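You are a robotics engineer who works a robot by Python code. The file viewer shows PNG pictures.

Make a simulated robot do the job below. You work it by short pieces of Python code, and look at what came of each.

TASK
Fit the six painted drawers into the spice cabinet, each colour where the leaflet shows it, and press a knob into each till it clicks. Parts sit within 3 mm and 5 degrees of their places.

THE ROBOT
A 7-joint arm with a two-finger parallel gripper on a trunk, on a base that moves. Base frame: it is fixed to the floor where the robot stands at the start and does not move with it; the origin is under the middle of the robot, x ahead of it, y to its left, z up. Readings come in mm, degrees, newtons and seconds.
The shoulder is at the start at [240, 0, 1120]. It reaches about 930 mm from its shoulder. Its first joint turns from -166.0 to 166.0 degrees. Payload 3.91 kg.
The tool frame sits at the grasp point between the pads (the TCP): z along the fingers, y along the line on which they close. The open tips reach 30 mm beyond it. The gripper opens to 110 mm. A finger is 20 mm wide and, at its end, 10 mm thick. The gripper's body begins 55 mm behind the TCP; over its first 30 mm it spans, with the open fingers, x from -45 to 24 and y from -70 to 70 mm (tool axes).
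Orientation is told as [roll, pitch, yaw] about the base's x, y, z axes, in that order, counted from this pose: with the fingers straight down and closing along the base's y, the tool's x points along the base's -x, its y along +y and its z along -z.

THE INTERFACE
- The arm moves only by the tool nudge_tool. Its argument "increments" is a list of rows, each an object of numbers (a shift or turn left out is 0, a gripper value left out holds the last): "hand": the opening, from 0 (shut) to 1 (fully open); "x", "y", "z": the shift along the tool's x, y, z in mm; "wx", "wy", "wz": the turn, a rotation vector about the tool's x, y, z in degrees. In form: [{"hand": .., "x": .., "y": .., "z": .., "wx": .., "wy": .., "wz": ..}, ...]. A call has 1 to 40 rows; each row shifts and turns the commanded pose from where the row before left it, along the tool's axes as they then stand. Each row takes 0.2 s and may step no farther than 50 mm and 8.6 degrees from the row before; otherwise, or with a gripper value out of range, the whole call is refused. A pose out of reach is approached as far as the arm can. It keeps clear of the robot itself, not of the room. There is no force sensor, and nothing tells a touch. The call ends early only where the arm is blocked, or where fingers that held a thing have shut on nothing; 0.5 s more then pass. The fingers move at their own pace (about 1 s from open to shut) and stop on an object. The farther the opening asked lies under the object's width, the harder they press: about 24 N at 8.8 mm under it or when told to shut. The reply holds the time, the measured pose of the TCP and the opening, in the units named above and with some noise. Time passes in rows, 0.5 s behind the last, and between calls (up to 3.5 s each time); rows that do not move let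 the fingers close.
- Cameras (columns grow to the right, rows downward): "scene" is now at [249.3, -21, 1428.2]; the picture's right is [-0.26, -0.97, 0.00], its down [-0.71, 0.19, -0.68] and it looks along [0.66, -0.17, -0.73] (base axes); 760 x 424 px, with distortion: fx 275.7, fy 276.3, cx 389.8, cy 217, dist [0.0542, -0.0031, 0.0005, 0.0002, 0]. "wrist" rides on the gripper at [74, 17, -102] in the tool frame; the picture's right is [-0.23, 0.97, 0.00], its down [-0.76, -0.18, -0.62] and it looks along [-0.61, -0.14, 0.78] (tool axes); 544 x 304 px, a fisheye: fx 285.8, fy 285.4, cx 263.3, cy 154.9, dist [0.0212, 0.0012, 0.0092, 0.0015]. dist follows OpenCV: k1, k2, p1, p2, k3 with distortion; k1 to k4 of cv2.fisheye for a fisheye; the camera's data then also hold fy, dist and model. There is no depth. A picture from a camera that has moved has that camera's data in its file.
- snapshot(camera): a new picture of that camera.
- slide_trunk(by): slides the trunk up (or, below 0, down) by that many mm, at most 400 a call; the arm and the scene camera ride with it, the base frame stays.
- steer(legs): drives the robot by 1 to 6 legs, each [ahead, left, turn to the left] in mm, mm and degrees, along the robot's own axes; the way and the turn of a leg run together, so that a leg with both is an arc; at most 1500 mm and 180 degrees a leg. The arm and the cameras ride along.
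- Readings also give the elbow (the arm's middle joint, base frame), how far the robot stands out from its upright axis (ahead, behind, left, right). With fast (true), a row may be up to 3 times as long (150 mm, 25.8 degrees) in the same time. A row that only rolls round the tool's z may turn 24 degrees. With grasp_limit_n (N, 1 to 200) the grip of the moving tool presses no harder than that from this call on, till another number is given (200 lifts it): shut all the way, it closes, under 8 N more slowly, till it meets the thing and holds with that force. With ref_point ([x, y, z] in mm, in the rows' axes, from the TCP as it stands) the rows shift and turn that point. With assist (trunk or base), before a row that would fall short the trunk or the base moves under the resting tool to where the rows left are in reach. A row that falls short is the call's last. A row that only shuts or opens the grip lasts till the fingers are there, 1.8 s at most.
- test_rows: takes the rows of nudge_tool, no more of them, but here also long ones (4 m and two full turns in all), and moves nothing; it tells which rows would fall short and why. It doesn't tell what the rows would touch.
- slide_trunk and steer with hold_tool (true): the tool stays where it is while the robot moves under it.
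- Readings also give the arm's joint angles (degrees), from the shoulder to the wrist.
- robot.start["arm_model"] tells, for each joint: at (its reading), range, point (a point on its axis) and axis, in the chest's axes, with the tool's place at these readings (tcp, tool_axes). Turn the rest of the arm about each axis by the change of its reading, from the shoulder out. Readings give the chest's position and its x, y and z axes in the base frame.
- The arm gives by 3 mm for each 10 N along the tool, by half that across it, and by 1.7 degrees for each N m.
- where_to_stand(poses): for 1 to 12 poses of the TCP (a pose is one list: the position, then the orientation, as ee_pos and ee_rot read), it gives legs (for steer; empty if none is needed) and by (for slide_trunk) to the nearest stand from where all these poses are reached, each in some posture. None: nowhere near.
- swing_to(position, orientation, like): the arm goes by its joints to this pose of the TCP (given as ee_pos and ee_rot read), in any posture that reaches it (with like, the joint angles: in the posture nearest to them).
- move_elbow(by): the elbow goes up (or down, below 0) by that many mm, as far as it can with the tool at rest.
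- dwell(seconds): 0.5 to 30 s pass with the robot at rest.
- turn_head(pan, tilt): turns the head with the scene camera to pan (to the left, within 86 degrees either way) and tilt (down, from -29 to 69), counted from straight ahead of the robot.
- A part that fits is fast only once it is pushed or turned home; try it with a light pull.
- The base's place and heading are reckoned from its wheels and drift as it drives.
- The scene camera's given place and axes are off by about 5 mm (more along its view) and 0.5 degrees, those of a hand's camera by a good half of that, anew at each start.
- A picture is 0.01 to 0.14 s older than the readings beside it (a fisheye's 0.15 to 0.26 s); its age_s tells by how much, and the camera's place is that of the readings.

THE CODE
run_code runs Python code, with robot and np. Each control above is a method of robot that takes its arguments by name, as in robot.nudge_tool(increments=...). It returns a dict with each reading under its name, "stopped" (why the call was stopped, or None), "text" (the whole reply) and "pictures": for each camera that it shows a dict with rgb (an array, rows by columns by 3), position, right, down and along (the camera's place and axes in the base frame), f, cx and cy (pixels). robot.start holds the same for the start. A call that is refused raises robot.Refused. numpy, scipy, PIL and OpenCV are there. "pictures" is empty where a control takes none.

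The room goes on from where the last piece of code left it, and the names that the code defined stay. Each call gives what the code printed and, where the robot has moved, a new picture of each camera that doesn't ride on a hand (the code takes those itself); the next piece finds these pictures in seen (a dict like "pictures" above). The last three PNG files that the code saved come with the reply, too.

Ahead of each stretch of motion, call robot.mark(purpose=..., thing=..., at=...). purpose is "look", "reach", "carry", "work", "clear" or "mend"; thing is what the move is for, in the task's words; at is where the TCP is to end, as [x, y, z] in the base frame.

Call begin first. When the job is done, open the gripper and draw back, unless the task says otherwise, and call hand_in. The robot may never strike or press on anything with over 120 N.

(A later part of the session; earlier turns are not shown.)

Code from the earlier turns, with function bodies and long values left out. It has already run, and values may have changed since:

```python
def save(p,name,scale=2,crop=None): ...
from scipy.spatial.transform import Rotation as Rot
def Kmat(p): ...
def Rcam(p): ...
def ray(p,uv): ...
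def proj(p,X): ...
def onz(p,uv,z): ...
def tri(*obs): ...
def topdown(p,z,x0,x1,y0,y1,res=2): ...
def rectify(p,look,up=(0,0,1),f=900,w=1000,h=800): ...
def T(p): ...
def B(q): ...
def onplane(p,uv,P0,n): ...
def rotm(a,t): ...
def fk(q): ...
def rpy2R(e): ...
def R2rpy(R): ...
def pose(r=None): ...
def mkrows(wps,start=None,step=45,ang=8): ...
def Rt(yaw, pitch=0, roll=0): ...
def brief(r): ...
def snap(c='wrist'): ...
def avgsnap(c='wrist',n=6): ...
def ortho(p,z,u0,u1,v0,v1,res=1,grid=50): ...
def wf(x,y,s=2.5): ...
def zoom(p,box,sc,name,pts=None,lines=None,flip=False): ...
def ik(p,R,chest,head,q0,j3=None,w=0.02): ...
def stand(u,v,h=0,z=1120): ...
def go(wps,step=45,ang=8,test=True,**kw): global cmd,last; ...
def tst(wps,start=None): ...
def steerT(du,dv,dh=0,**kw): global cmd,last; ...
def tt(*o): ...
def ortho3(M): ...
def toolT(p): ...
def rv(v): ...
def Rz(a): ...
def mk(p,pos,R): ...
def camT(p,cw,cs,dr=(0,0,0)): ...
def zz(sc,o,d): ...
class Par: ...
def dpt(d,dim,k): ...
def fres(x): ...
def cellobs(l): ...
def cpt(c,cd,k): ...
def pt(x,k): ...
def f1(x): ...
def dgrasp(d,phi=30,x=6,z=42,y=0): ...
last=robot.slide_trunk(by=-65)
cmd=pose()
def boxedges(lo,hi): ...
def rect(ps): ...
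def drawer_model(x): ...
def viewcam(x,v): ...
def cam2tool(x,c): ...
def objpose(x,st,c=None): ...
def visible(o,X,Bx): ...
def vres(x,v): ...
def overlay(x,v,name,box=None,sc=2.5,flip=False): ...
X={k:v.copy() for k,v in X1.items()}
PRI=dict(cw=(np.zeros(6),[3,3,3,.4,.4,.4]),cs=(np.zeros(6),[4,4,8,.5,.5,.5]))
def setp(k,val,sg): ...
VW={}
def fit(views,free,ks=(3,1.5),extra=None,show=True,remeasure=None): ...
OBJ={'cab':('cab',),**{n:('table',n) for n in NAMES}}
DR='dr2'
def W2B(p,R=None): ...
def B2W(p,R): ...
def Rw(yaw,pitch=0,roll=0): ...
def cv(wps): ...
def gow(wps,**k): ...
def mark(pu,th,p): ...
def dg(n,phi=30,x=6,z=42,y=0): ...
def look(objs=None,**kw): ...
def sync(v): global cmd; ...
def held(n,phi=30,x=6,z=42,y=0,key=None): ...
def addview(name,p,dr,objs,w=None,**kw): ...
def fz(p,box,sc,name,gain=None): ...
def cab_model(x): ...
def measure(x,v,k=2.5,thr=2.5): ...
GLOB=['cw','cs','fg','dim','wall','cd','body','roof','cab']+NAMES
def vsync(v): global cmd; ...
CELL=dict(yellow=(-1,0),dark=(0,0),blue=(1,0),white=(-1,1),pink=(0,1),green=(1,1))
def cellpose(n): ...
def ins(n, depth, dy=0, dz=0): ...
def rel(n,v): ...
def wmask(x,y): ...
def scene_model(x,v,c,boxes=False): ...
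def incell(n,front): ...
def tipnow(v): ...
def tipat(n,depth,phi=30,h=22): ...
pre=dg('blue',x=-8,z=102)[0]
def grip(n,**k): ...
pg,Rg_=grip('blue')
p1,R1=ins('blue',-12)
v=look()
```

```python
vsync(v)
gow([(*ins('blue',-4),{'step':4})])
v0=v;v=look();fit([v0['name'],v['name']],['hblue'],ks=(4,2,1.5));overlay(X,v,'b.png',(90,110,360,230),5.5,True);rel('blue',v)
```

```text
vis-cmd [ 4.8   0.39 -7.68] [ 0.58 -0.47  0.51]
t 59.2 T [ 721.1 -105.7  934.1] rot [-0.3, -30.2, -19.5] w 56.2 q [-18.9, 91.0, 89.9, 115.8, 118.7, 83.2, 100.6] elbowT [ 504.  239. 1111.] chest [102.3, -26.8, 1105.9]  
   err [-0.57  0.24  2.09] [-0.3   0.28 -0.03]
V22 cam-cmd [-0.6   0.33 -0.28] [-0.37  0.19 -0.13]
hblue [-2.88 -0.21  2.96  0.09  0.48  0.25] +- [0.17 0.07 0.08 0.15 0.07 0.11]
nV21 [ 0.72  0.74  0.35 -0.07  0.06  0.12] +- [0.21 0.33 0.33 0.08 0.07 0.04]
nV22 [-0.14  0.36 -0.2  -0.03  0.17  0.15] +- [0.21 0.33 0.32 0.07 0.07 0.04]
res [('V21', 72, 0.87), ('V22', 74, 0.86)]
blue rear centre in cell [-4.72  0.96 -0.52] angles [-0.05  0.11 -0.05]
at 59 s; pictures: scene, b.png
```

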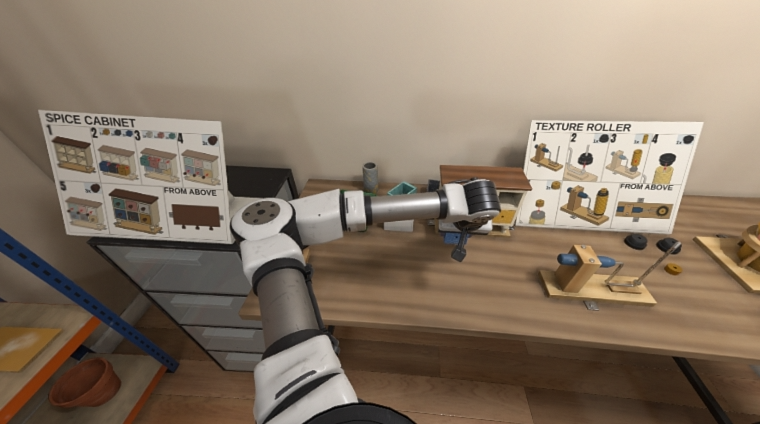

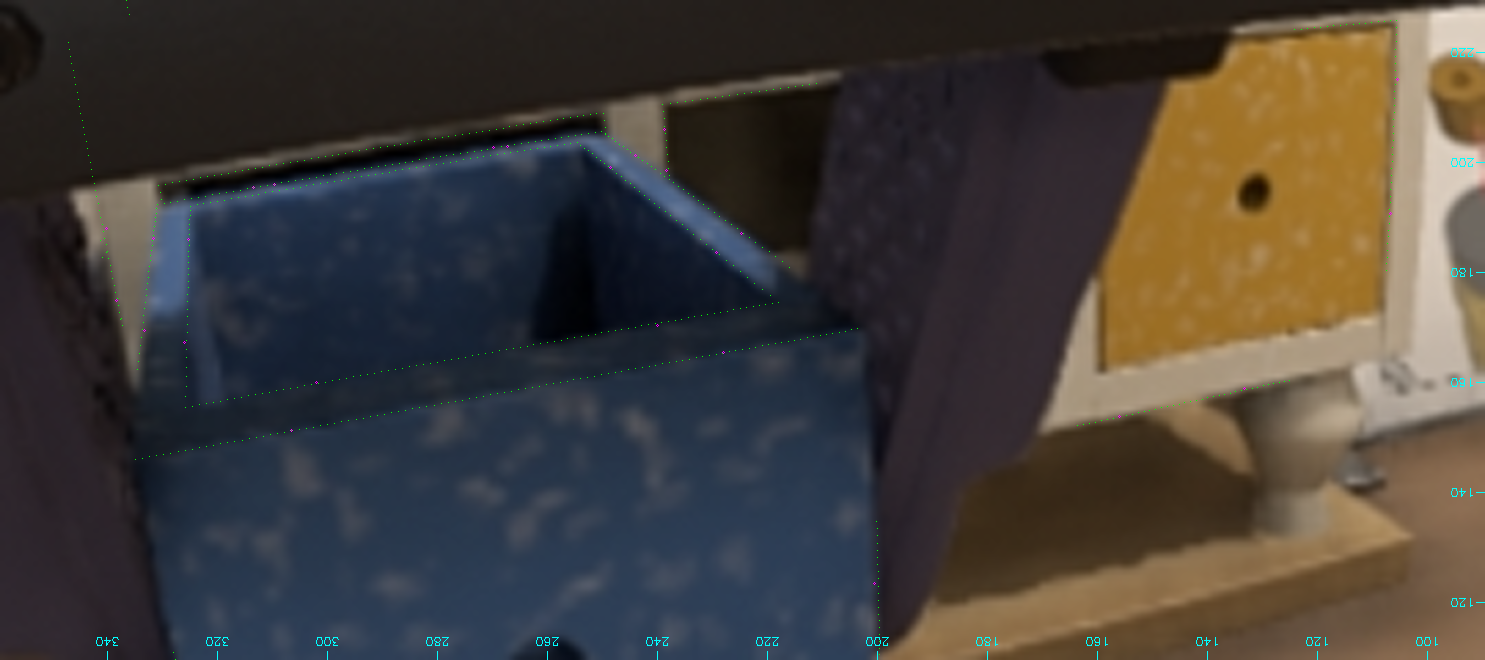

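```python
fit(list(VW),GLOB+['dr','dr2','hyellow','cy0','hblue'],ks=(1.5,),extra=fres,remeasure=[v0['name'],v['name']],show=['cw','dim','cd','cab','dr2','white','green','hblue','n'+v['name']]);rel('blue',v)
vsync(v)
gow([(*ins('blue',-2),),(*ins('blue',7),{'step':3})])
v=look();fit([v['name']],[],ks=(4,2,1.5));overlay(X,v,'b.png',(90,110,360,230),5.5,True);rel('blue',v)
```

```text
cw [ 0.74 -3.13  2.63 -0.03 -0.02  0.  ] +- [0.35 0.23 0.82 0.05 0.06 0.07]
dim [ 85.75  56.69  48.18 839.4 ] +- [0.13 0.09 0.09 0.77]
cd [57.96 66.04  8.07 58.11] +- [0.1  0.11 0.14 0.11]
cab [ 801.98 -175.98    0.15  891.81] +- [0.74 0.68 0.13 0.76]
white [829.76  84.31 -91.37] +- [0.75 0.71 0.15]
green [974.79  12.79 143.71] +- [0.8  0.8  0.17]
dr2 [-1.54 -4.23 -0.26] +- [0.97 0.75 0.11]
hblue [-2.67 -0.2   2.76  0.08  0.46  0.21] +- [0.6  0.15 0.68 0.16 0.09 0.14]
nV22 [-0.3   0.34 -0.23 -0.04  0.13  0.1 ] +- [0.38 0.45 0.43 0.09 0.08 0.06]
res [('W1', 118, 0.35), ('W2', 54, 0.37), ('W3', 58, 0.36), ('S5', 110, 0.33), ('S6', 196, 0.39), ('S9', 178, 0.34), ('W7', 160, 0.41), ('V11', 68, 0.48), ('V13', 82, 0.38), ('V14', 82, 0.55), ('V15', 44, 0.31), ('V16', 38, 0.3), ('V17', 38, 0.29), ('V18', 30, 0.22), ('V19', 20, 0.33), ('V20', 44, 0.35), ('V21', 72, 0.88), ('V22', 74, 0.75)]
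blue rear centre in cell [-4.76  0.96 -0.58] angles [-0.12  0.1  -0.07]
vis-cmd [-0.82  0.95 -0.4 ] [-0.24  0.12 -0.05]
t 60.9 T [ 731.7 -106.2  934.6] rot [-0.2, -30.3, -19.4] w 56.2 q [-18.0, 87.6, 88.2, 113.6, 120.9, 85.3, 103.2] elbowT [ 507.  237. 1098.] chest [102.7, -27.4, 1109.7]  
   err [-0.88 -0.24  2.55] [-0.09  0.16  0.1 ]
V23 cam-cmd [ 0.86 -1.09  0.72] [-0.18  0.19  0.09]
nV23 [-0.41  0.01 -0.01 -0.09  0.07  0.17] +- [0.18 0.33 0.24 0.07 0.06 0.02]
res [('V23', 76, 0.62)]
blue rear centre in cell [ 7.53 -0.85  0.83] angles [-0.02  0.06  0.08]
at 61 s; pictures: scene, b.png
```

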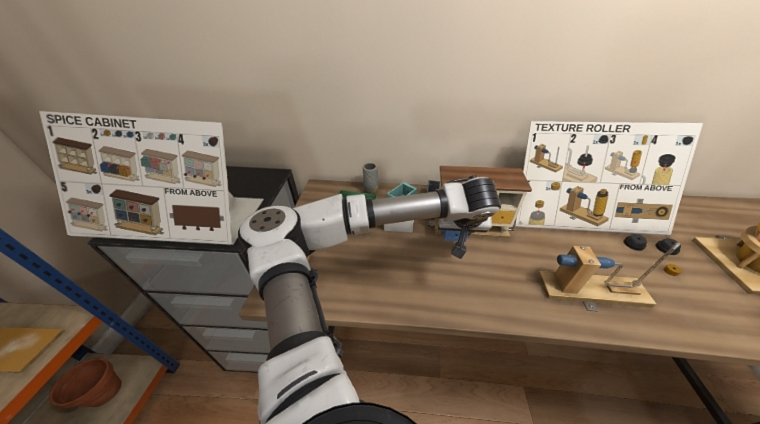

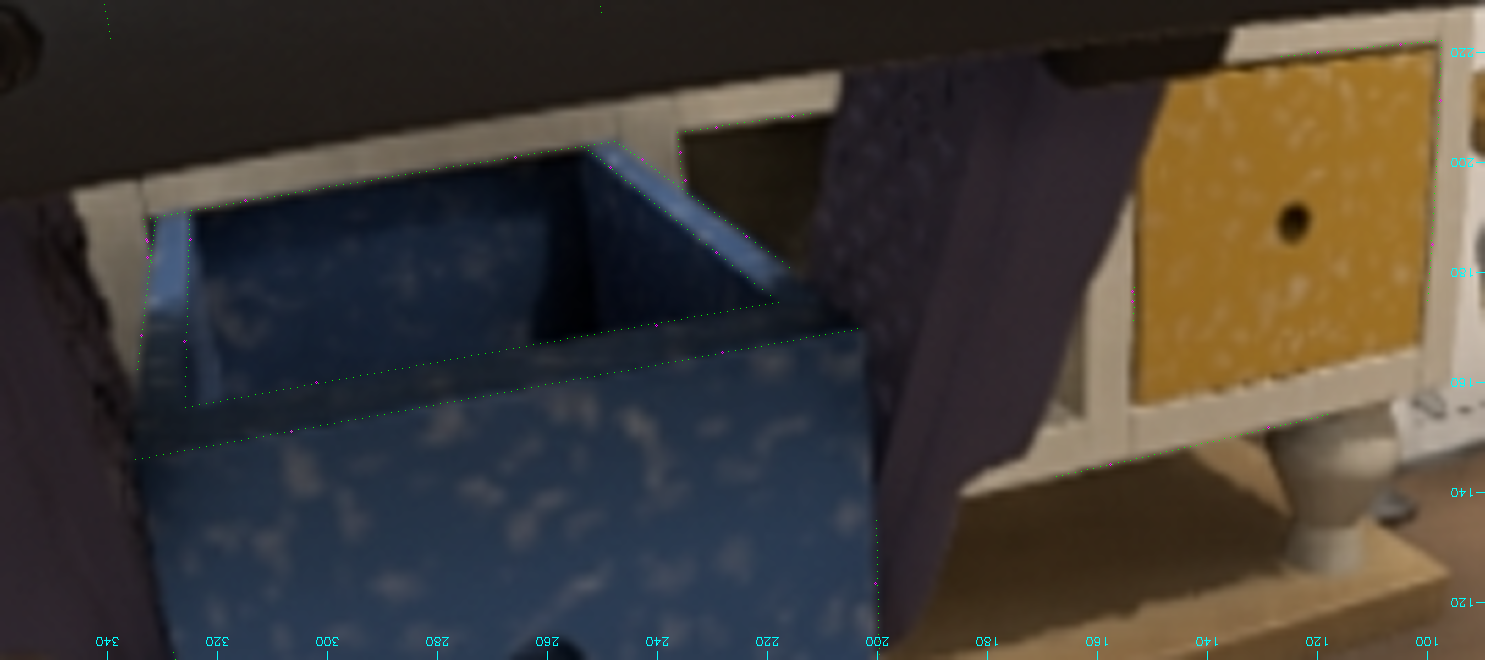

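```python
def finish(n,depth,phi=30,dy=0):
    p1,R1=ins(n,depth,dz=-.5,dy=dy);fr=depth-X['dim'][0]
    gow([(p1,R1,{'step':10})])
    p2,R2=tipat(n,fr-5,phi)
    mark('work',n+' drawer',tipat(n,0,phi)[0])
    gow([(p1,R1,{'hand':68}),(p2,R2,{'step':20}),(p2,R2,{'hand':26})])
    setp('c0'+n,[fr,0,0,0,0,0],[4,.7,.4,.3,.7,.7]);OBJ[n]=('cell','c0'+n,*CELL[n])
    v=look();fit([v['name']],['c0'+n],ks=(5,2,1.5));overlay(X,v,'a.png',flip=True)
    assert abs(X['c0'+n][0]-fr)<4
    vsync(v)
    gow([(*tipat(n,-6,phi),{'step':12}),(*tipat(n,1.5,phi),{'step':3.8})])
    incell(n,0);v=look();fit([v['name']],['c'+n],ks=(5,2,1.5));overlay(X,v,'b.png',(130,60,420,220),5,flip=True);tipnow(v)
    del VW[v['name']],OBJ[n]
finish('blue',49,dy=.4)
```

```text
t 62.3 T [ 773.2 -103.4  933.2] rot [-0.2, -30.6, -19.7] w 56.2 q [-15.8, 88.6, 87.6, 105.6, 119.5, 82.4, 108.4] elbowT [ 515.  222. 1095.] chest [103.0, -27.7, 1100.3]  
   err [-1.38  1.88  1.65] [-0.09 -0.14 -0.2 ]
t 64.6 T [ 737.  -106.1  936.9] rot [0.2, -30.0, -19.4] w 26.1 q [-17.4, 88.3, 87.2, 112.3, 119.7, 86.0, 104.0] elbowT [ 510.  230. 1096.] chest [102.8, -27.9, 1103.2]  
   err [-0.58  0.04  2.11] [0.17 0.   0.09]
V24 cam-cmd [0.06 0.46 2.15] [ 0.15 -0.02  0.18]
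c0blue [-37.08  -0.06   0.47  -0.01   0.01   0.01] +- [0.47 0.24 0.19 0.26 0.41 0.55]
nV24 [ 0.09 -1.08 -1.16 -0.1  -0.05  0.1 ] +- [0.16 0.39 0.2  0.06 0.07 0.02]
res [('V24', 78, 0.6)]
vis-cmd [ 0.22 -0.76  1.19] [ 0.21 -0.13  0.08]
t 65.8 T [ 777.7 -104.5  935.4] rot [-0.1, -29.7, -19.5] w 26.1 q [-15.1, 88.5, 87.3, 104.1, 118.7, 82.7, 109.3] elbowT [ 516.  220. 1095.] chest [102.5, -27.7, 1103.2]  
   err [-3.16  1.3   0.61] [-0.09  0.3  -0.16]
V25 cam-cmd [-2.63  0.1   0.31] [-0.13  0.39 -0.25]
cblue [-2.02  0.65  0.6  -0.03  0.89 -0.08] +- [0.53 0.17 0.3  0.28 0.58 0.61]
nV25 [-1.94 -0.73 -0.29 -0.22  0.15  0.07] +- [0.1  0.19 0.14 0.05 0.04 0.02]
res [('V25', 84, 0.5)]
tip [-4.01 65.57 22.6 ] rot [-0.05  0.14 -0.17]
at 66 s; pictures: scene, a.png, b.png
```

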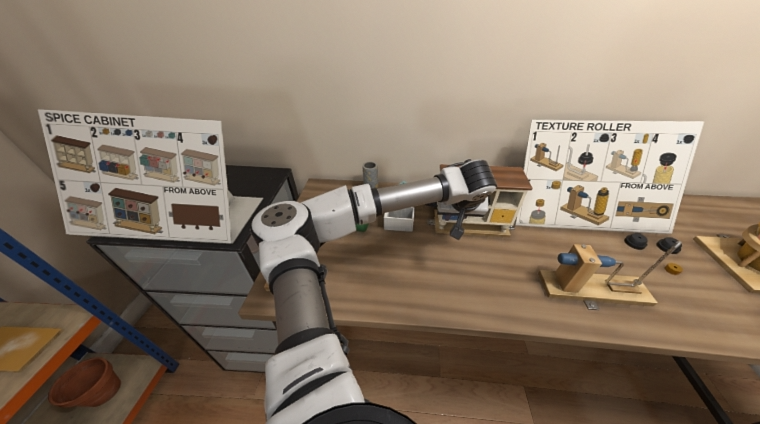

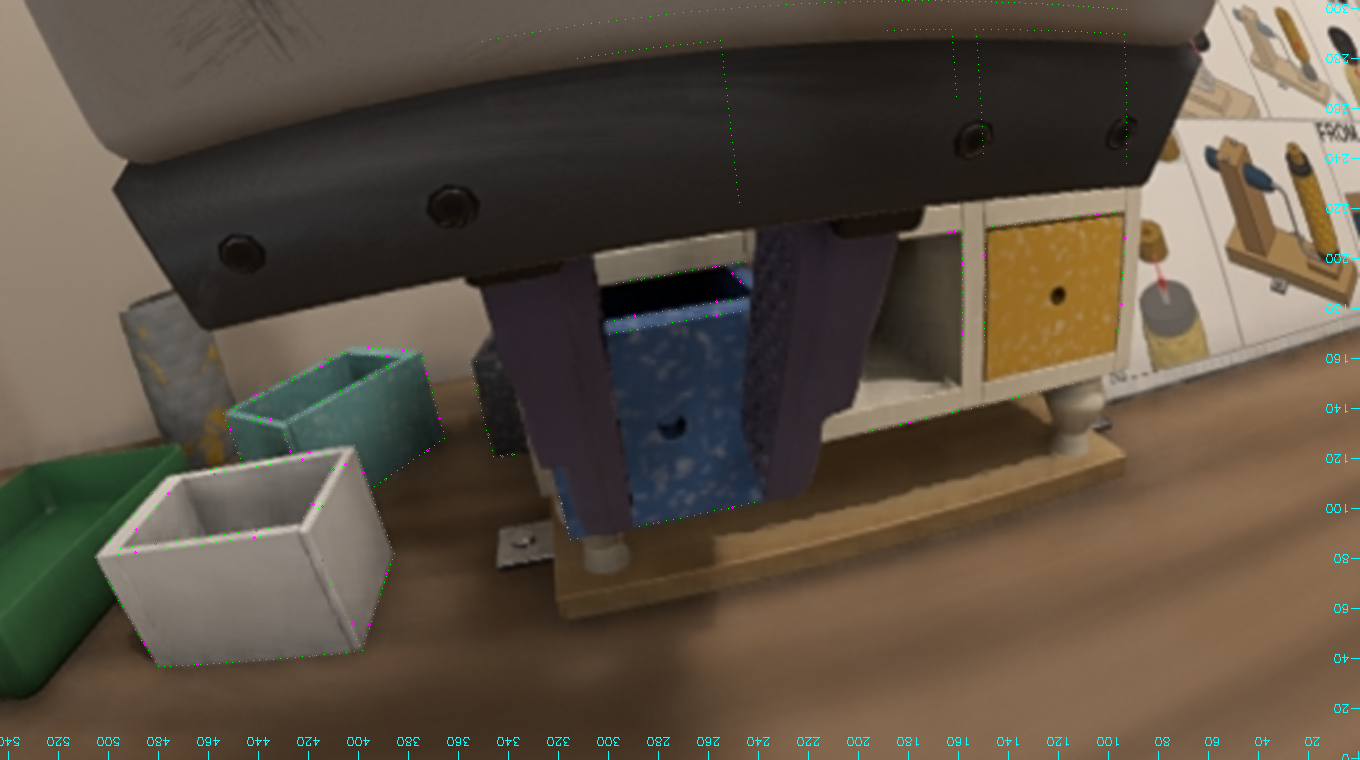

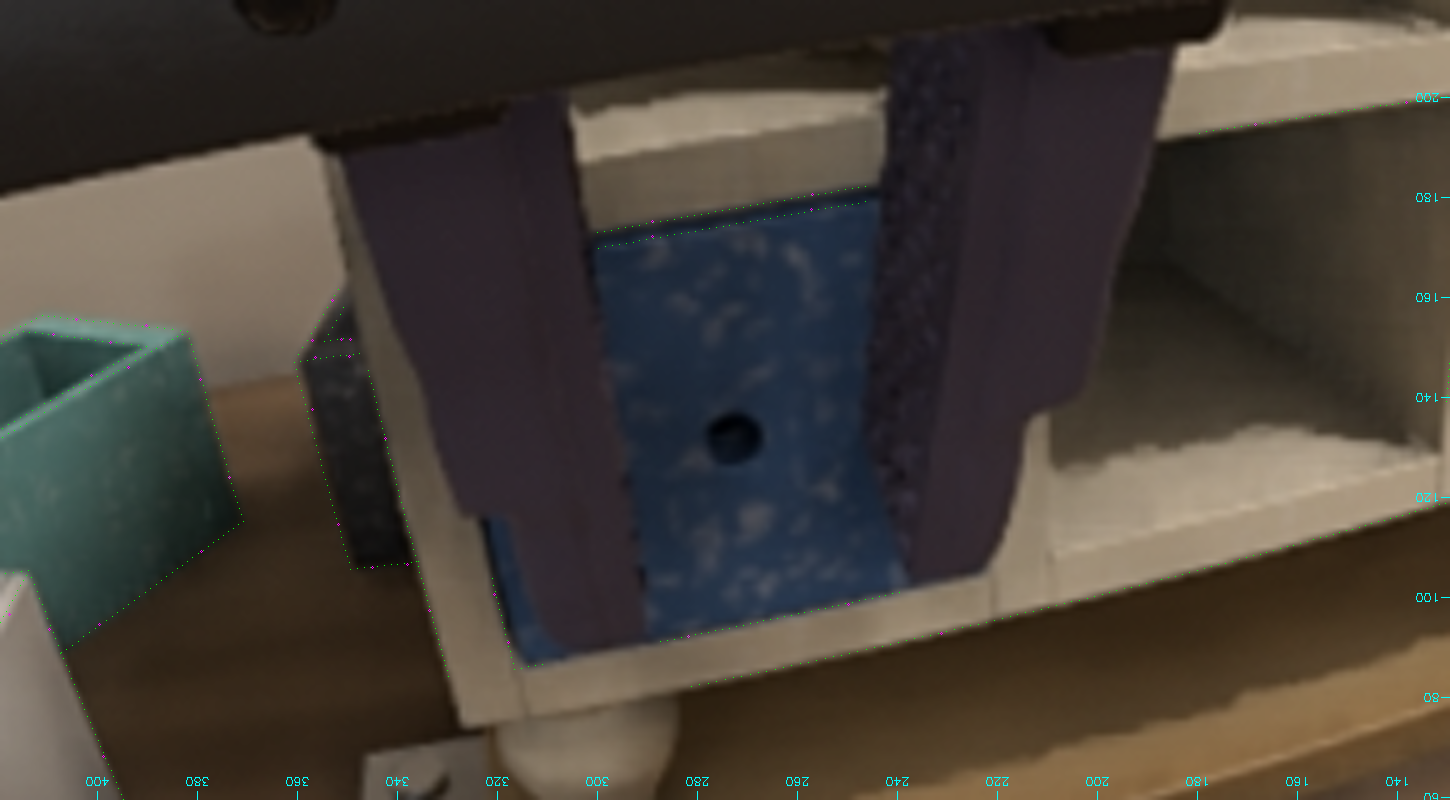

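```python
v=look(['cab']);fit([v['name']],[],ks=(5,2,1.5));tipnow(v)
fz(v['p'],(70,70,340,230),5.5,'a.png');fz(VW['V19']['p'],(190,70,340,200),7,'b.png',(0,160));fz(v['p'],(190,70,340,200),7,'c.png',(0,160))
tipnow(VW['V19'])
```

```text
V26 cam-cmd [-2.63  0.1   0.31] [-0.13  0.39 -0.25]
nV26 [-1.46 -0.28 -0.15 -0.14 -0.04  0.06] +- [0.3  0.36 0.31 0.11 0.12 0.06]
res [('V26', 18, 0.47)]
tip [-3.72 65.58 22.47] rot [-0.11  0.26 -0.33]
tip [ -1.73 -66.76  22.71] rot [-0.06 -0.09 -0.03]
at 66 s; pictures: a.png, b.png, c.png
```

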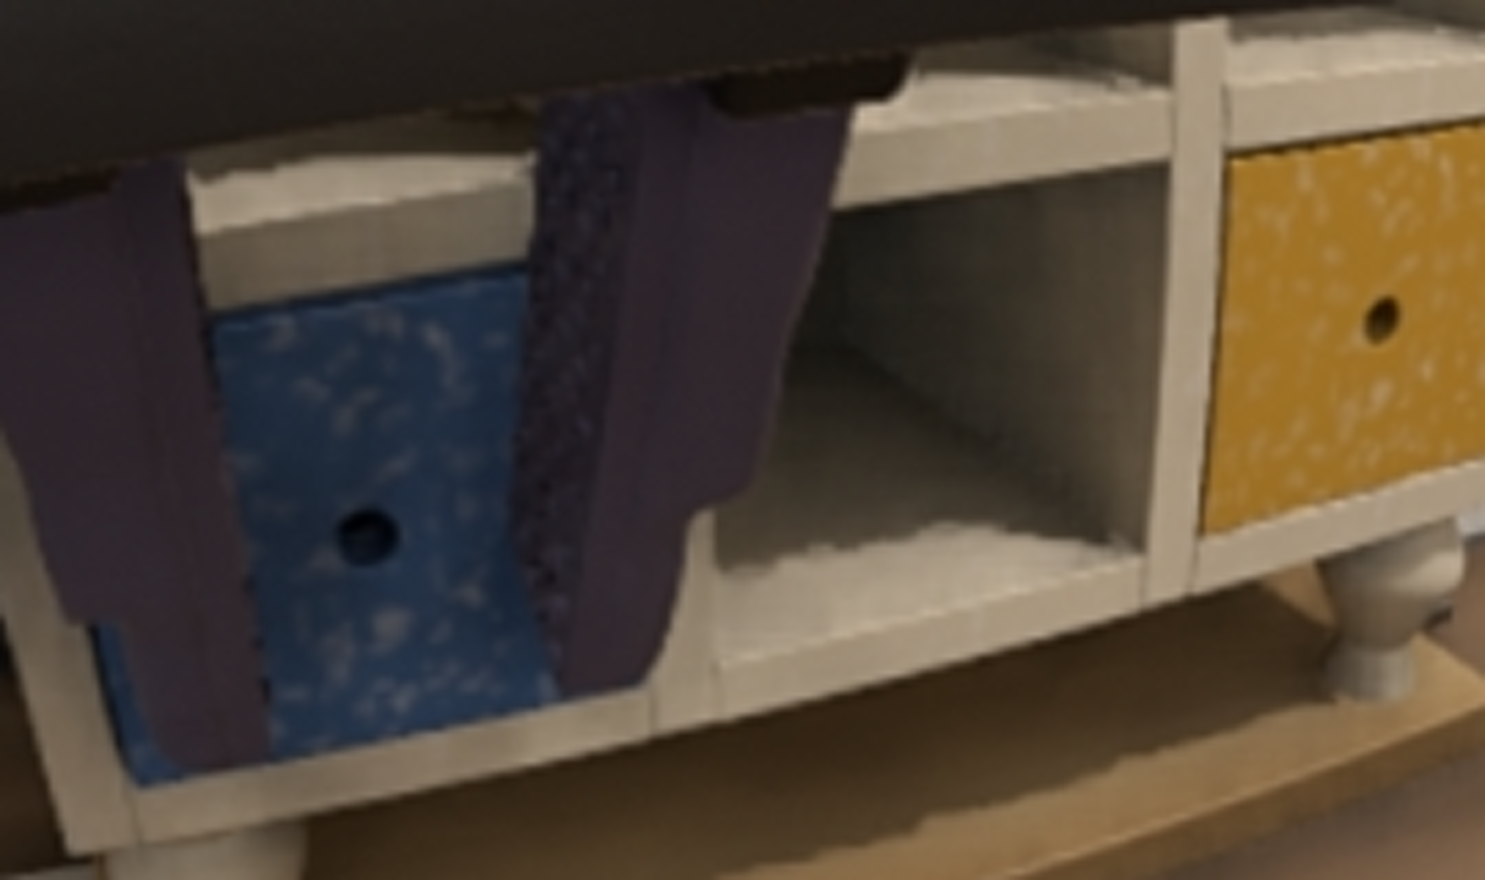

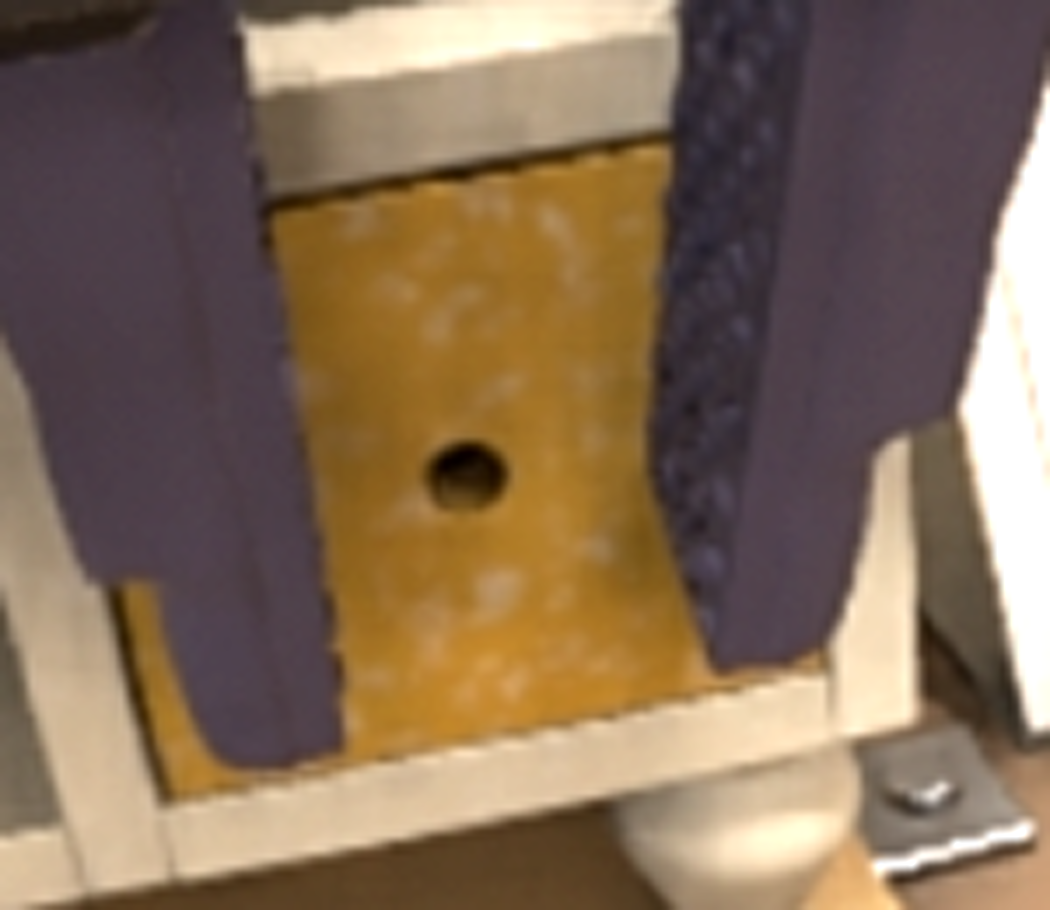

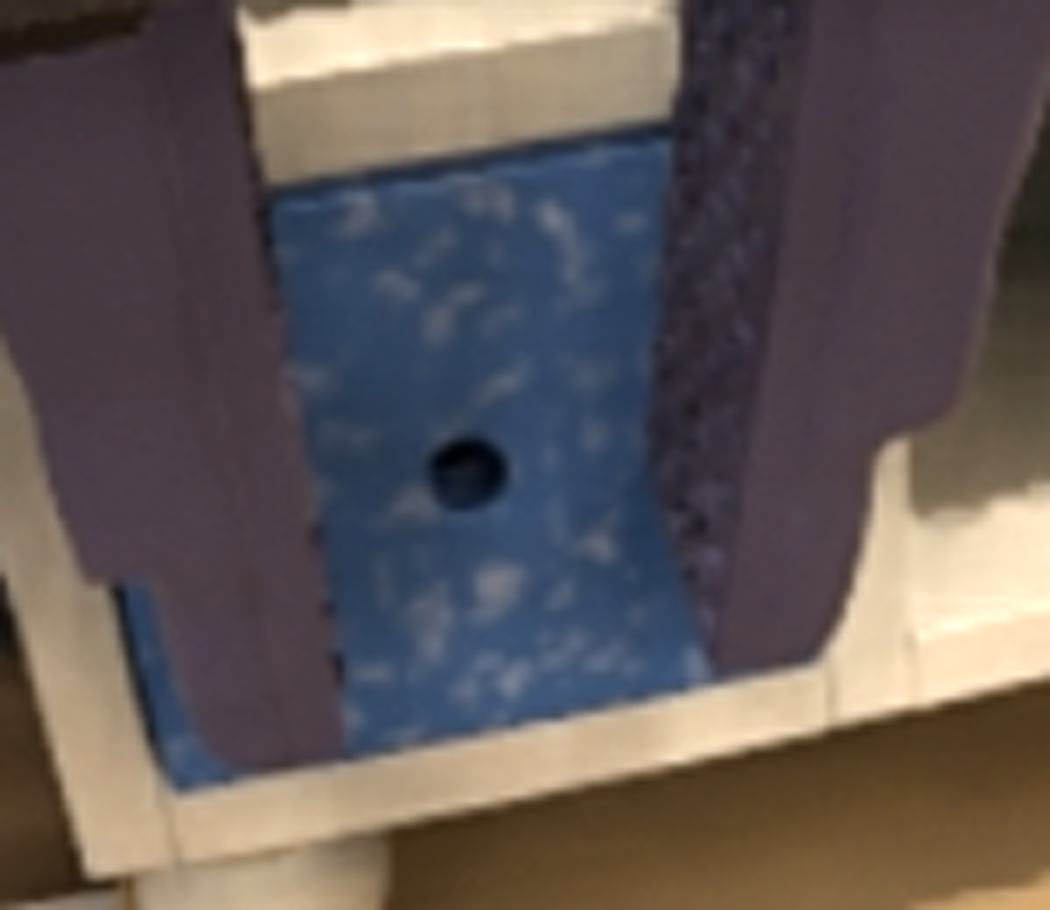

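```python
del VW[v['name']]
gow([(*tipat('blue',3.5),{'step':1})])
v=look(['cab']);fit([v['name']],[],ks=(5,2,1.5));tipnow(v);del VW[v['name']]
fz(v['p'],(190,70,340,200),7,'c.png',(0,160))
```

```text
t 66.5 T [ 778.3 -106.9  936.3] rot [-0.1, -29.4, -19.5] w 25.9 q [-14.8, 88.5, 87.2, 103.6, 118.3, 82.7, 109.5] elbowT [ 516.  216. 1097.] chest [102.8, -27.5, 1103.2]  
   err [-4.53 -1.04  1.51] [-0.09  0.6  -0.16]
V27 cam-cmd [-3.73 -1.07  1.92] [-0.16  0.49 -0.2 ]
nV27 [-0.49  0.1  -1.39 -0.02  0.02  0.12] +- [0.29 0.35 0.29 0.11 0.12 0.05]
res [('V27', 18, 0.39)]
tip [-1.99 65.02 22.57] rot [-0.05  0.45 -0.23]
at 67 s; pictures: scene, c.png
```

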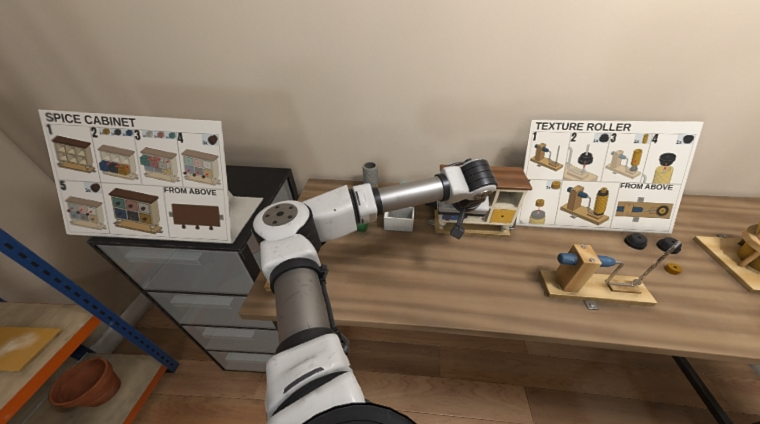

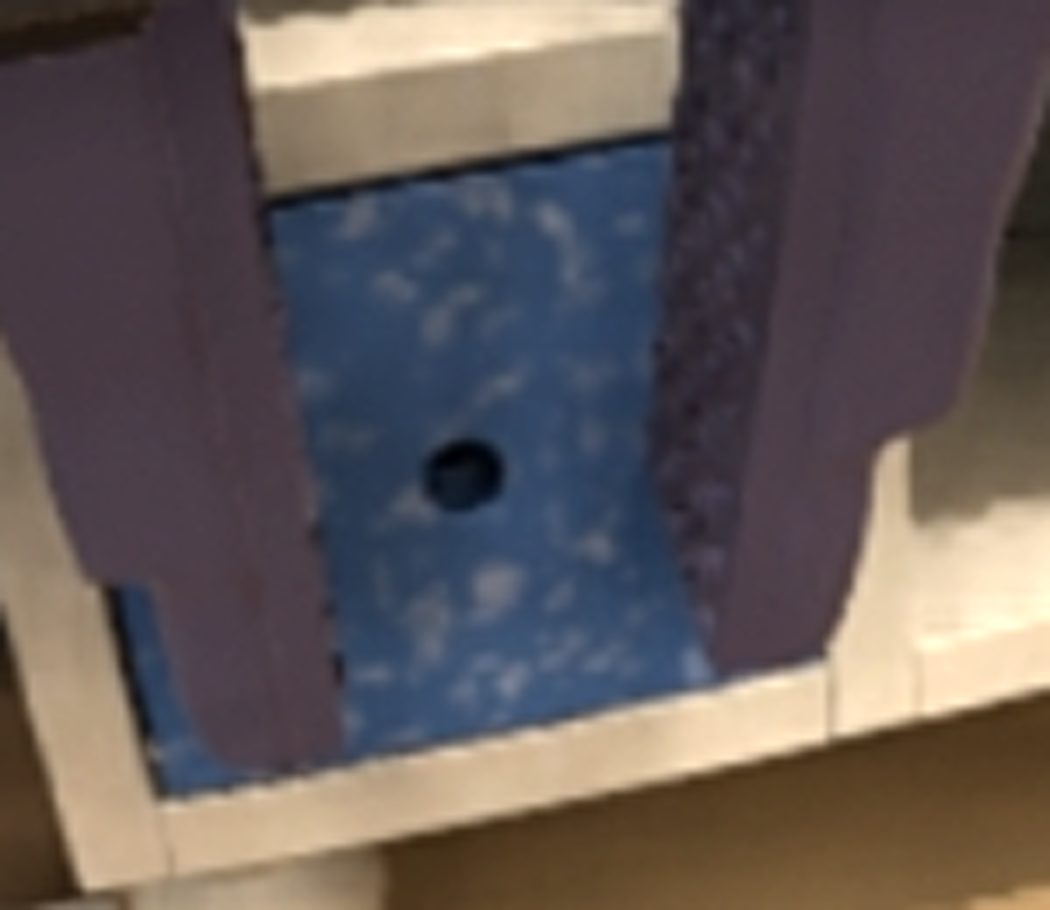

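```python
gk=dict(phi=0,x=42,z=48,y=26.2)
mark('reach','dark drawer',dg('dark',**gk)[0])
gow([([750,-105,942],Rw(0,28),{'step':18}),([735,35,1000],Rw(-4,5))])
def newepoch(name):
    global DR
    setp(name,X[DR],[6,6,.6]);DR=name
steerT(110,0);newepoch('dr3')
v=look();sv=addview('S10',avgsnap('scene'),DR,OBJ.values())
fit([v['name']],[DR],ks=(8,4,2,1.5));overlay(X,v,'a.png',flip=True);del VW['S10']
```

```text
t 68.2 T [ 734.4   41.1 1000.8] rot [-0.4, -5.0, -23.7] w 25.9 q [-29.0, 93.0, 77.5, 97.9, 88.7, 98.2, 134.4] elbowT [ 464.  289. 1129.] chest [103.0, -27.0, 1101.5]  
   err [-1.14  2.16  0.8 ] [-0.4   0.03 -0.2 ]
t 69.8 T [ 840.1   37.2 1001.1] rot [-0.1, -4.9, -23.7] w 25.9 q [-28.9, 93.0, 77.6, 97.7, 88.6, 98.3, 134.4] elbowT [ 572.  289. 1131.] chest [202.5, -64.7, 1101.1]  
base [ 80.23 -37.75   0.  ] -0.2
V28 cam-cmd [-0.49 -1.29  0.2 ] [-0.19  0.04 -0.01]
dr3 [ 1.83 -4.55 -0.32] +- [1.19 1.03 0.17]
nV28 [ 0.09 -0.01 -0.6   0.25  0.    0.  ] +- [0.99 0.99 0.23 0.06 0.12 0.12]
res [('V28', 86, 0.55)]
at 70 s; pictures: scene, a.png
```

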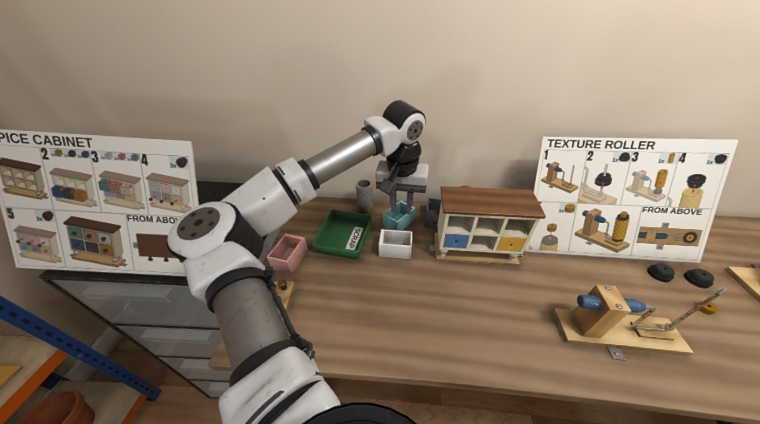

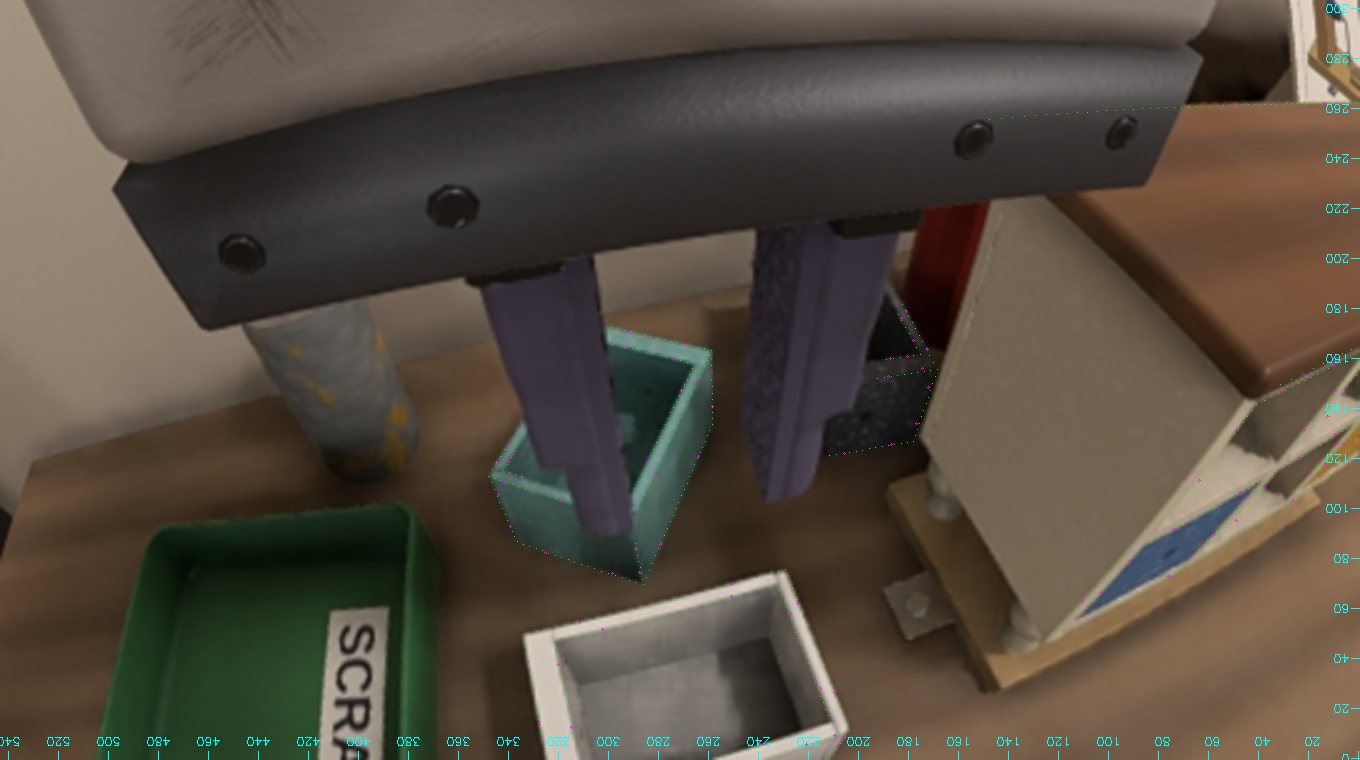

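```python
vsync(v)
gk=dict(phi=0,x=44,z=50,y=26.2);pg,Rg_=dg('dark',**gk);print(pg)
gow([([950,0,995],Rg_,{'hand':20}),(pg+[0,3,68],Rg_),(pg+[0,0,52],Rg_,{'step':9})])
v=look();fit(['V28',v['name']],[DR,'dark','green'],ks=(6,3,1.5));overlay(X,v,'a.png',flip=True)
```

```text
vis-cmd [-0.8  -1.16 -0.77] [-0.11  0.28  0.  ]
[969.8  -46.47 889.4 ]
t 71.6 T [970.  -39.9 941.6] rot [0.0, -0.2, -26.8] w 19.6 q [-1.6, 91.6, 84.8, 56.2, 91.6, 95.1, 152.0] elbowT [ 654.  139. 1116.] chest [202.2, -64.8, 1102.5]  
   err [2.75 1.09 0.2 ] [-0.02 -0.2   0.03]
V29 cam-cmd [2.45 0.98 0.49] [ 0.07 -0.18 -0.07]
dr3 [ 0.74 -4.81 -0.31] +- [0.86 0.75 0.13]
dark [922.7  -67.38  -6.83] +- [0.25 0.2  0.18]
green [974.47  12.77 143.56] +- [0.18 0.17 0.14]
nV28 [ 1.19  0.34 -0.72  0.24 -0.01 -0.02] +- [0.74 0.76 0.25 0.06 0.1  0.1 ]
nV29 [-1.13 -0.36  0.7   0.01 -0.07 -0.13] +- [0.74 0.76 0.27 0.13 0.12 0.12]
res [('V28', 86, 0.42), ('V29', 36, 0.35)]
at 72 s; pictures: scene, a.png
```

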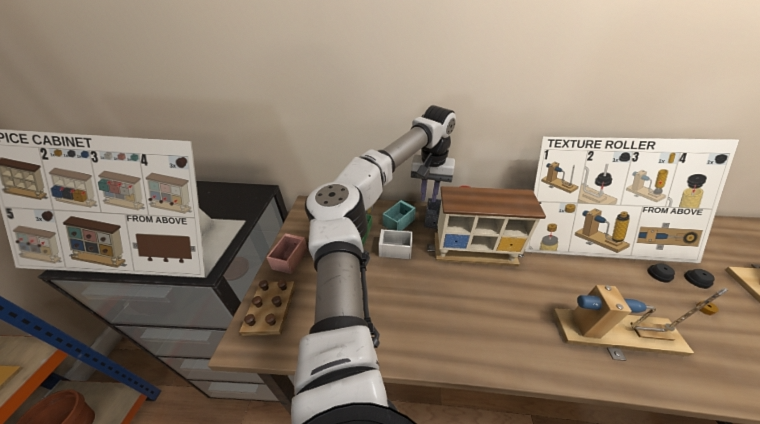

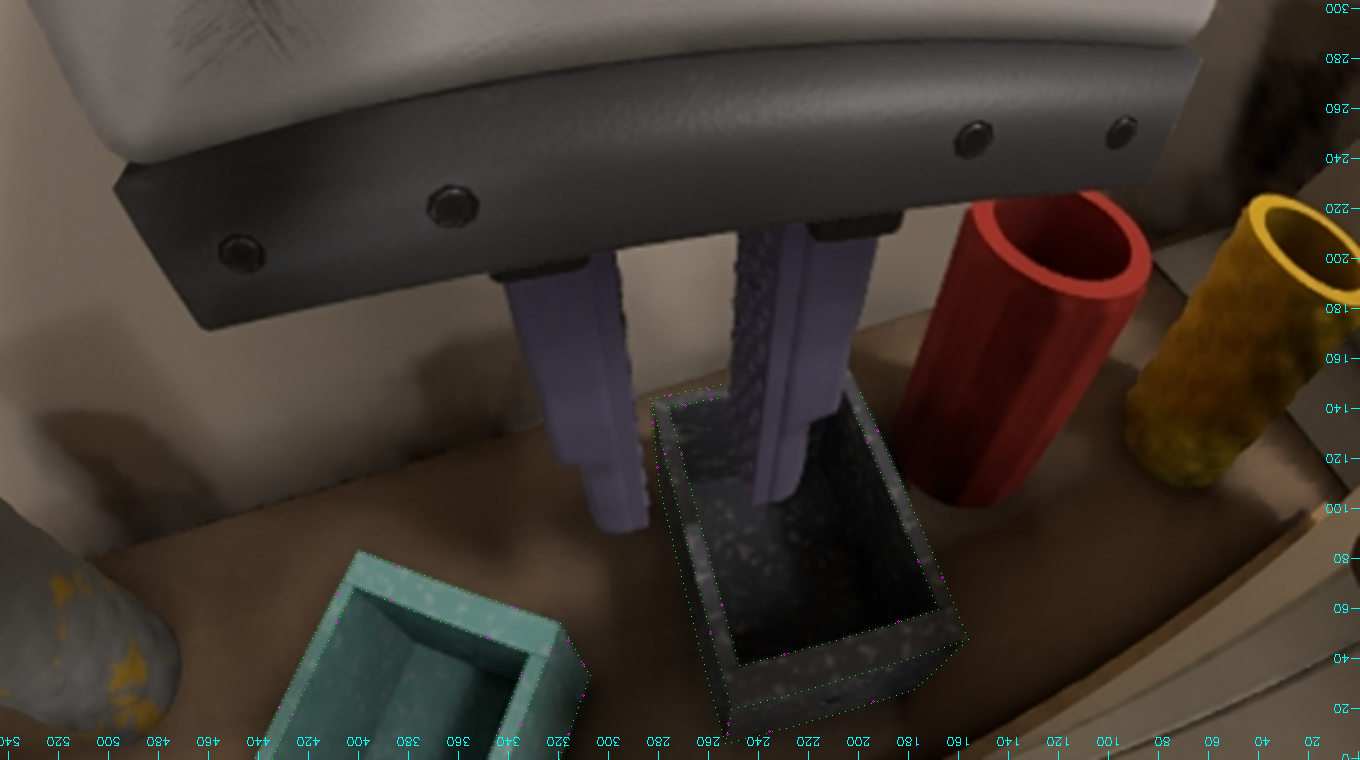

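```python
c=viewcam(X,v);c1=viewcam(X,VW['W1'])
Xr,e=tri((c,wf(1063,238)),(c1,wf(728,289)));print(Xr,e,onz(c,wf(970,212),Xr[2]),onz(c,wf(1150,265),Xr[2]))
print(onz(c,[wf(200,527),wf(450,447),wf(640,393),wf(880,322)],839.4))
print(onz(viewcam(X,VW['V28']),[wf(370,480),wf(320,450),wf(420,440)],839.4))
```

```text
[ 986.7 -153.   936.2] [0.4, 0.1] [1003.12 -133.72  936.2 ] [ 970.96 -172.21  936.2 ]
[[1046.98  117.47  839.4 ]
 [1050.14   15.31  839.4 ]
 [1049.51  -55.17  839.4 ]
 [1049.79 -154.29  839.4 ]]
[[972.89 150.98 839.4 ]
 [998.69 178.16 839.4 ]
 [989.92 125.08 839.4 ]]
at 72 s; pictures: none, as the robot has not moved
```

```python
def psync(v):
    global cmd
    t,R=cam2tool(X,viewcam(X,v));c0=B2W(*cmd)
    print('vis-cmd',t-c0[0],np.degrees(Rot.from_matrix(R@c0[1].T).as_rotvec()));cmd=(W2B(t)[0],cmd[1])
psync(v)
pg,Rg_=dg('dark',**gk)
gow([(pg+[0,0,16],Rg_,{'step':18}),(pg,Rg_,{'step':8}),(pg,Rg_,{'hand':0})]);held('dark',key='hdark0',**gk)
assert 1<last['grip_width']<7
pd=np.array([734,-150,pg[2]])
mark('carry','dark drawer',pd)
gow([(pg+[0,0,66],Rg_,{'step':17}),([962,0,985],Rw(-3,0),{'step':30}),([925,28,990],Rw(0,0)),([745,28,985],Rw(0,0)),([718,-10,965],Rw(0,0)),([728,-130,920],Rw(0,0)),(pd+[0,0,12],Rw(0,0),{'step':14})])
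v=look();fit([v['name']],['hdark0'],ks=(6,3,1.5));overlay(X,v,'a.png',flip=True)
print(objpose(X,OBJ['dark'],viewcam(X,v)))
```

```text
vis-cmd [1.25 0.47 1.17] [-0.05 -0.12 -0.01]
t 73.5 T [969.3 -41.  888.1] rot [0.0, 0.1, -26.4] w 3.3 q [-1.8, 87.7, 87.2, 56.7, 93.5, 91.1, 151.3] elbowT [ 656.  138. 1088.] chest [202.1, -64.8, 1102.5]  
   err [ 1.26 -0.1  -1.3 ] [ 0.01  0.1  -0.07]
t 78.0 T [ 733.6 -146.9  900.6] rot [0.0, 0.0, -19.3] w 3.4 q [-12.3, 91.3, 89.8, 111.0, 88.7, 89.7, 100.4] elbowT [ 632.  203. 1106.] chest [202.5, -65.1, 1098.3]  
   err [ 0.55 -1.33 -0.8 ] [0.   0.   0.19]
V30 cam-cmd [ 1.32 -0.83 -2.01] [-0.13 -0.04  0.17]
hdark0 [-0.11 -0.28  0.87  0.09 -0.06  0.11] +- [0.13 0.15 0.25 0.18 0.15 0.15]
nV30 [-0.53  1.2   0.74  0.11  0.05 -0.  ] +- [0.42 0.5  0.54 0.12 0.1  0.09]
res [('V30', 48, 0.72)]
(array([ 690.57, -176.18,  850.93]), array([[ 1.  , -0.01, -0.  ],
       [ 0.01,  1.  , -0.  ],
       [ 0.  ,  0.  ,  1.  ]]))
at 78 s; pictures: scene, a.png
```

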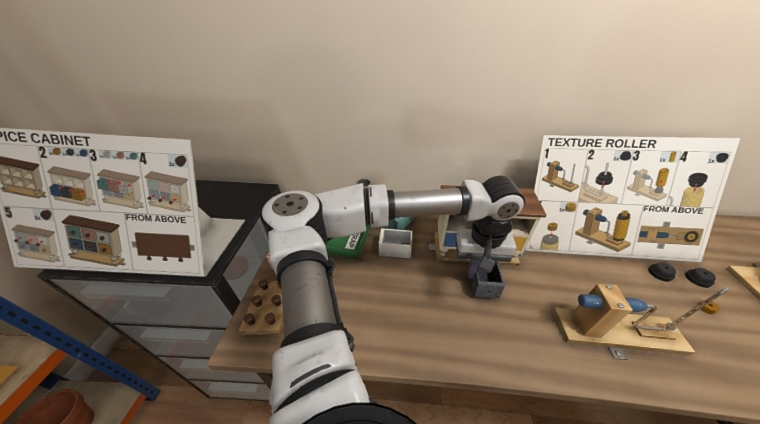

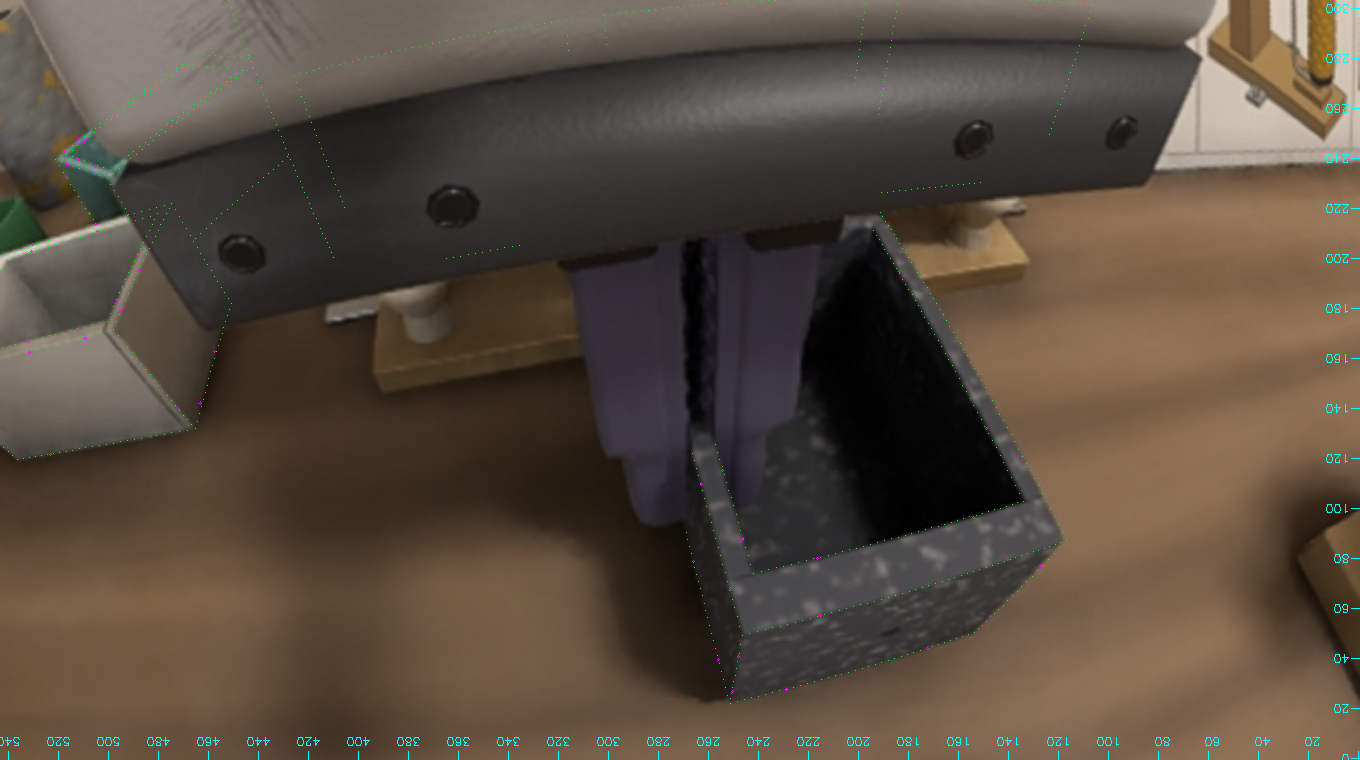

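```python
gow([(pd+[0,0,.2],Rw(0,0),{'step':6}),(pd+[0,0,.2],Rw(0,0),{'hand':24})])
X['dark0']=X['dark'].copy();PRI['dark0']=PRI['dark']
for w_ in VW.values(): w_['objs']=[('table','dark0') if (o[0]=='table' and o[1]=='dark') else o for o in w_['objs']]
setp('dark',[690.6,-176.2,.4],3);OBJ['dark']=('table','dark')
pg,Rg_=dg('dark');mark('reach','dark drawer',pg)
gow([(pd+[-6,0,42],Rw(0,3),{'step':22}),(pg+[0,0,50],Rg_,{'hand':72}),(pg+[-2,0,42],Rg_,{'step':4})])
v=look();fit([v['name']],['dark'],ks=(6,3,1.5));overlay(X,v,'a.png',flip=True)
```

```text
t 79.0 T [ 733.7 -145.4  890.1] rot [-0.1, 0.0, -19.3] w 24.4 q [-12.5, 90.5, 91.0, 111.1, 89.8, 88.8, 100.5] elbowT [ 630.  202. 1102.] chest [202.6, -65.1, 1098.3]  
   err [0.64 0.19 0.5 ] [-0.1  -0.    0.19]
t 81.3 T [ 694.4 -172.   922.8] rot [-0.1, -30.1, -19.0] w 72.2 q [-9.6, 98.1, 93.9, 132.3, 115.8, 89.3, 74.2] elbowT [ 636.  183. 1148.] chest [202.6, -66.0, 1101.3]  
   err [ 0.61 -0.13 -0.6 ] [-0.09 -0.1   0.04]
V31 cam-cmd [ 1.41 -0.34 -2.34] [-0.1  -0.04 -0.02]
dark [ 690.03 -176.46   -0.25] +- [0.33 0.21 0.17]
nV31 [-1.94  0.62  1.05 -0.1  -0.1   0.  ] +- [0.35 0.34 0.26 0.07 0.07 0.04]
res [('V31', 76, 0.69)]
at 81 s; pictures: scene, a.png
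```

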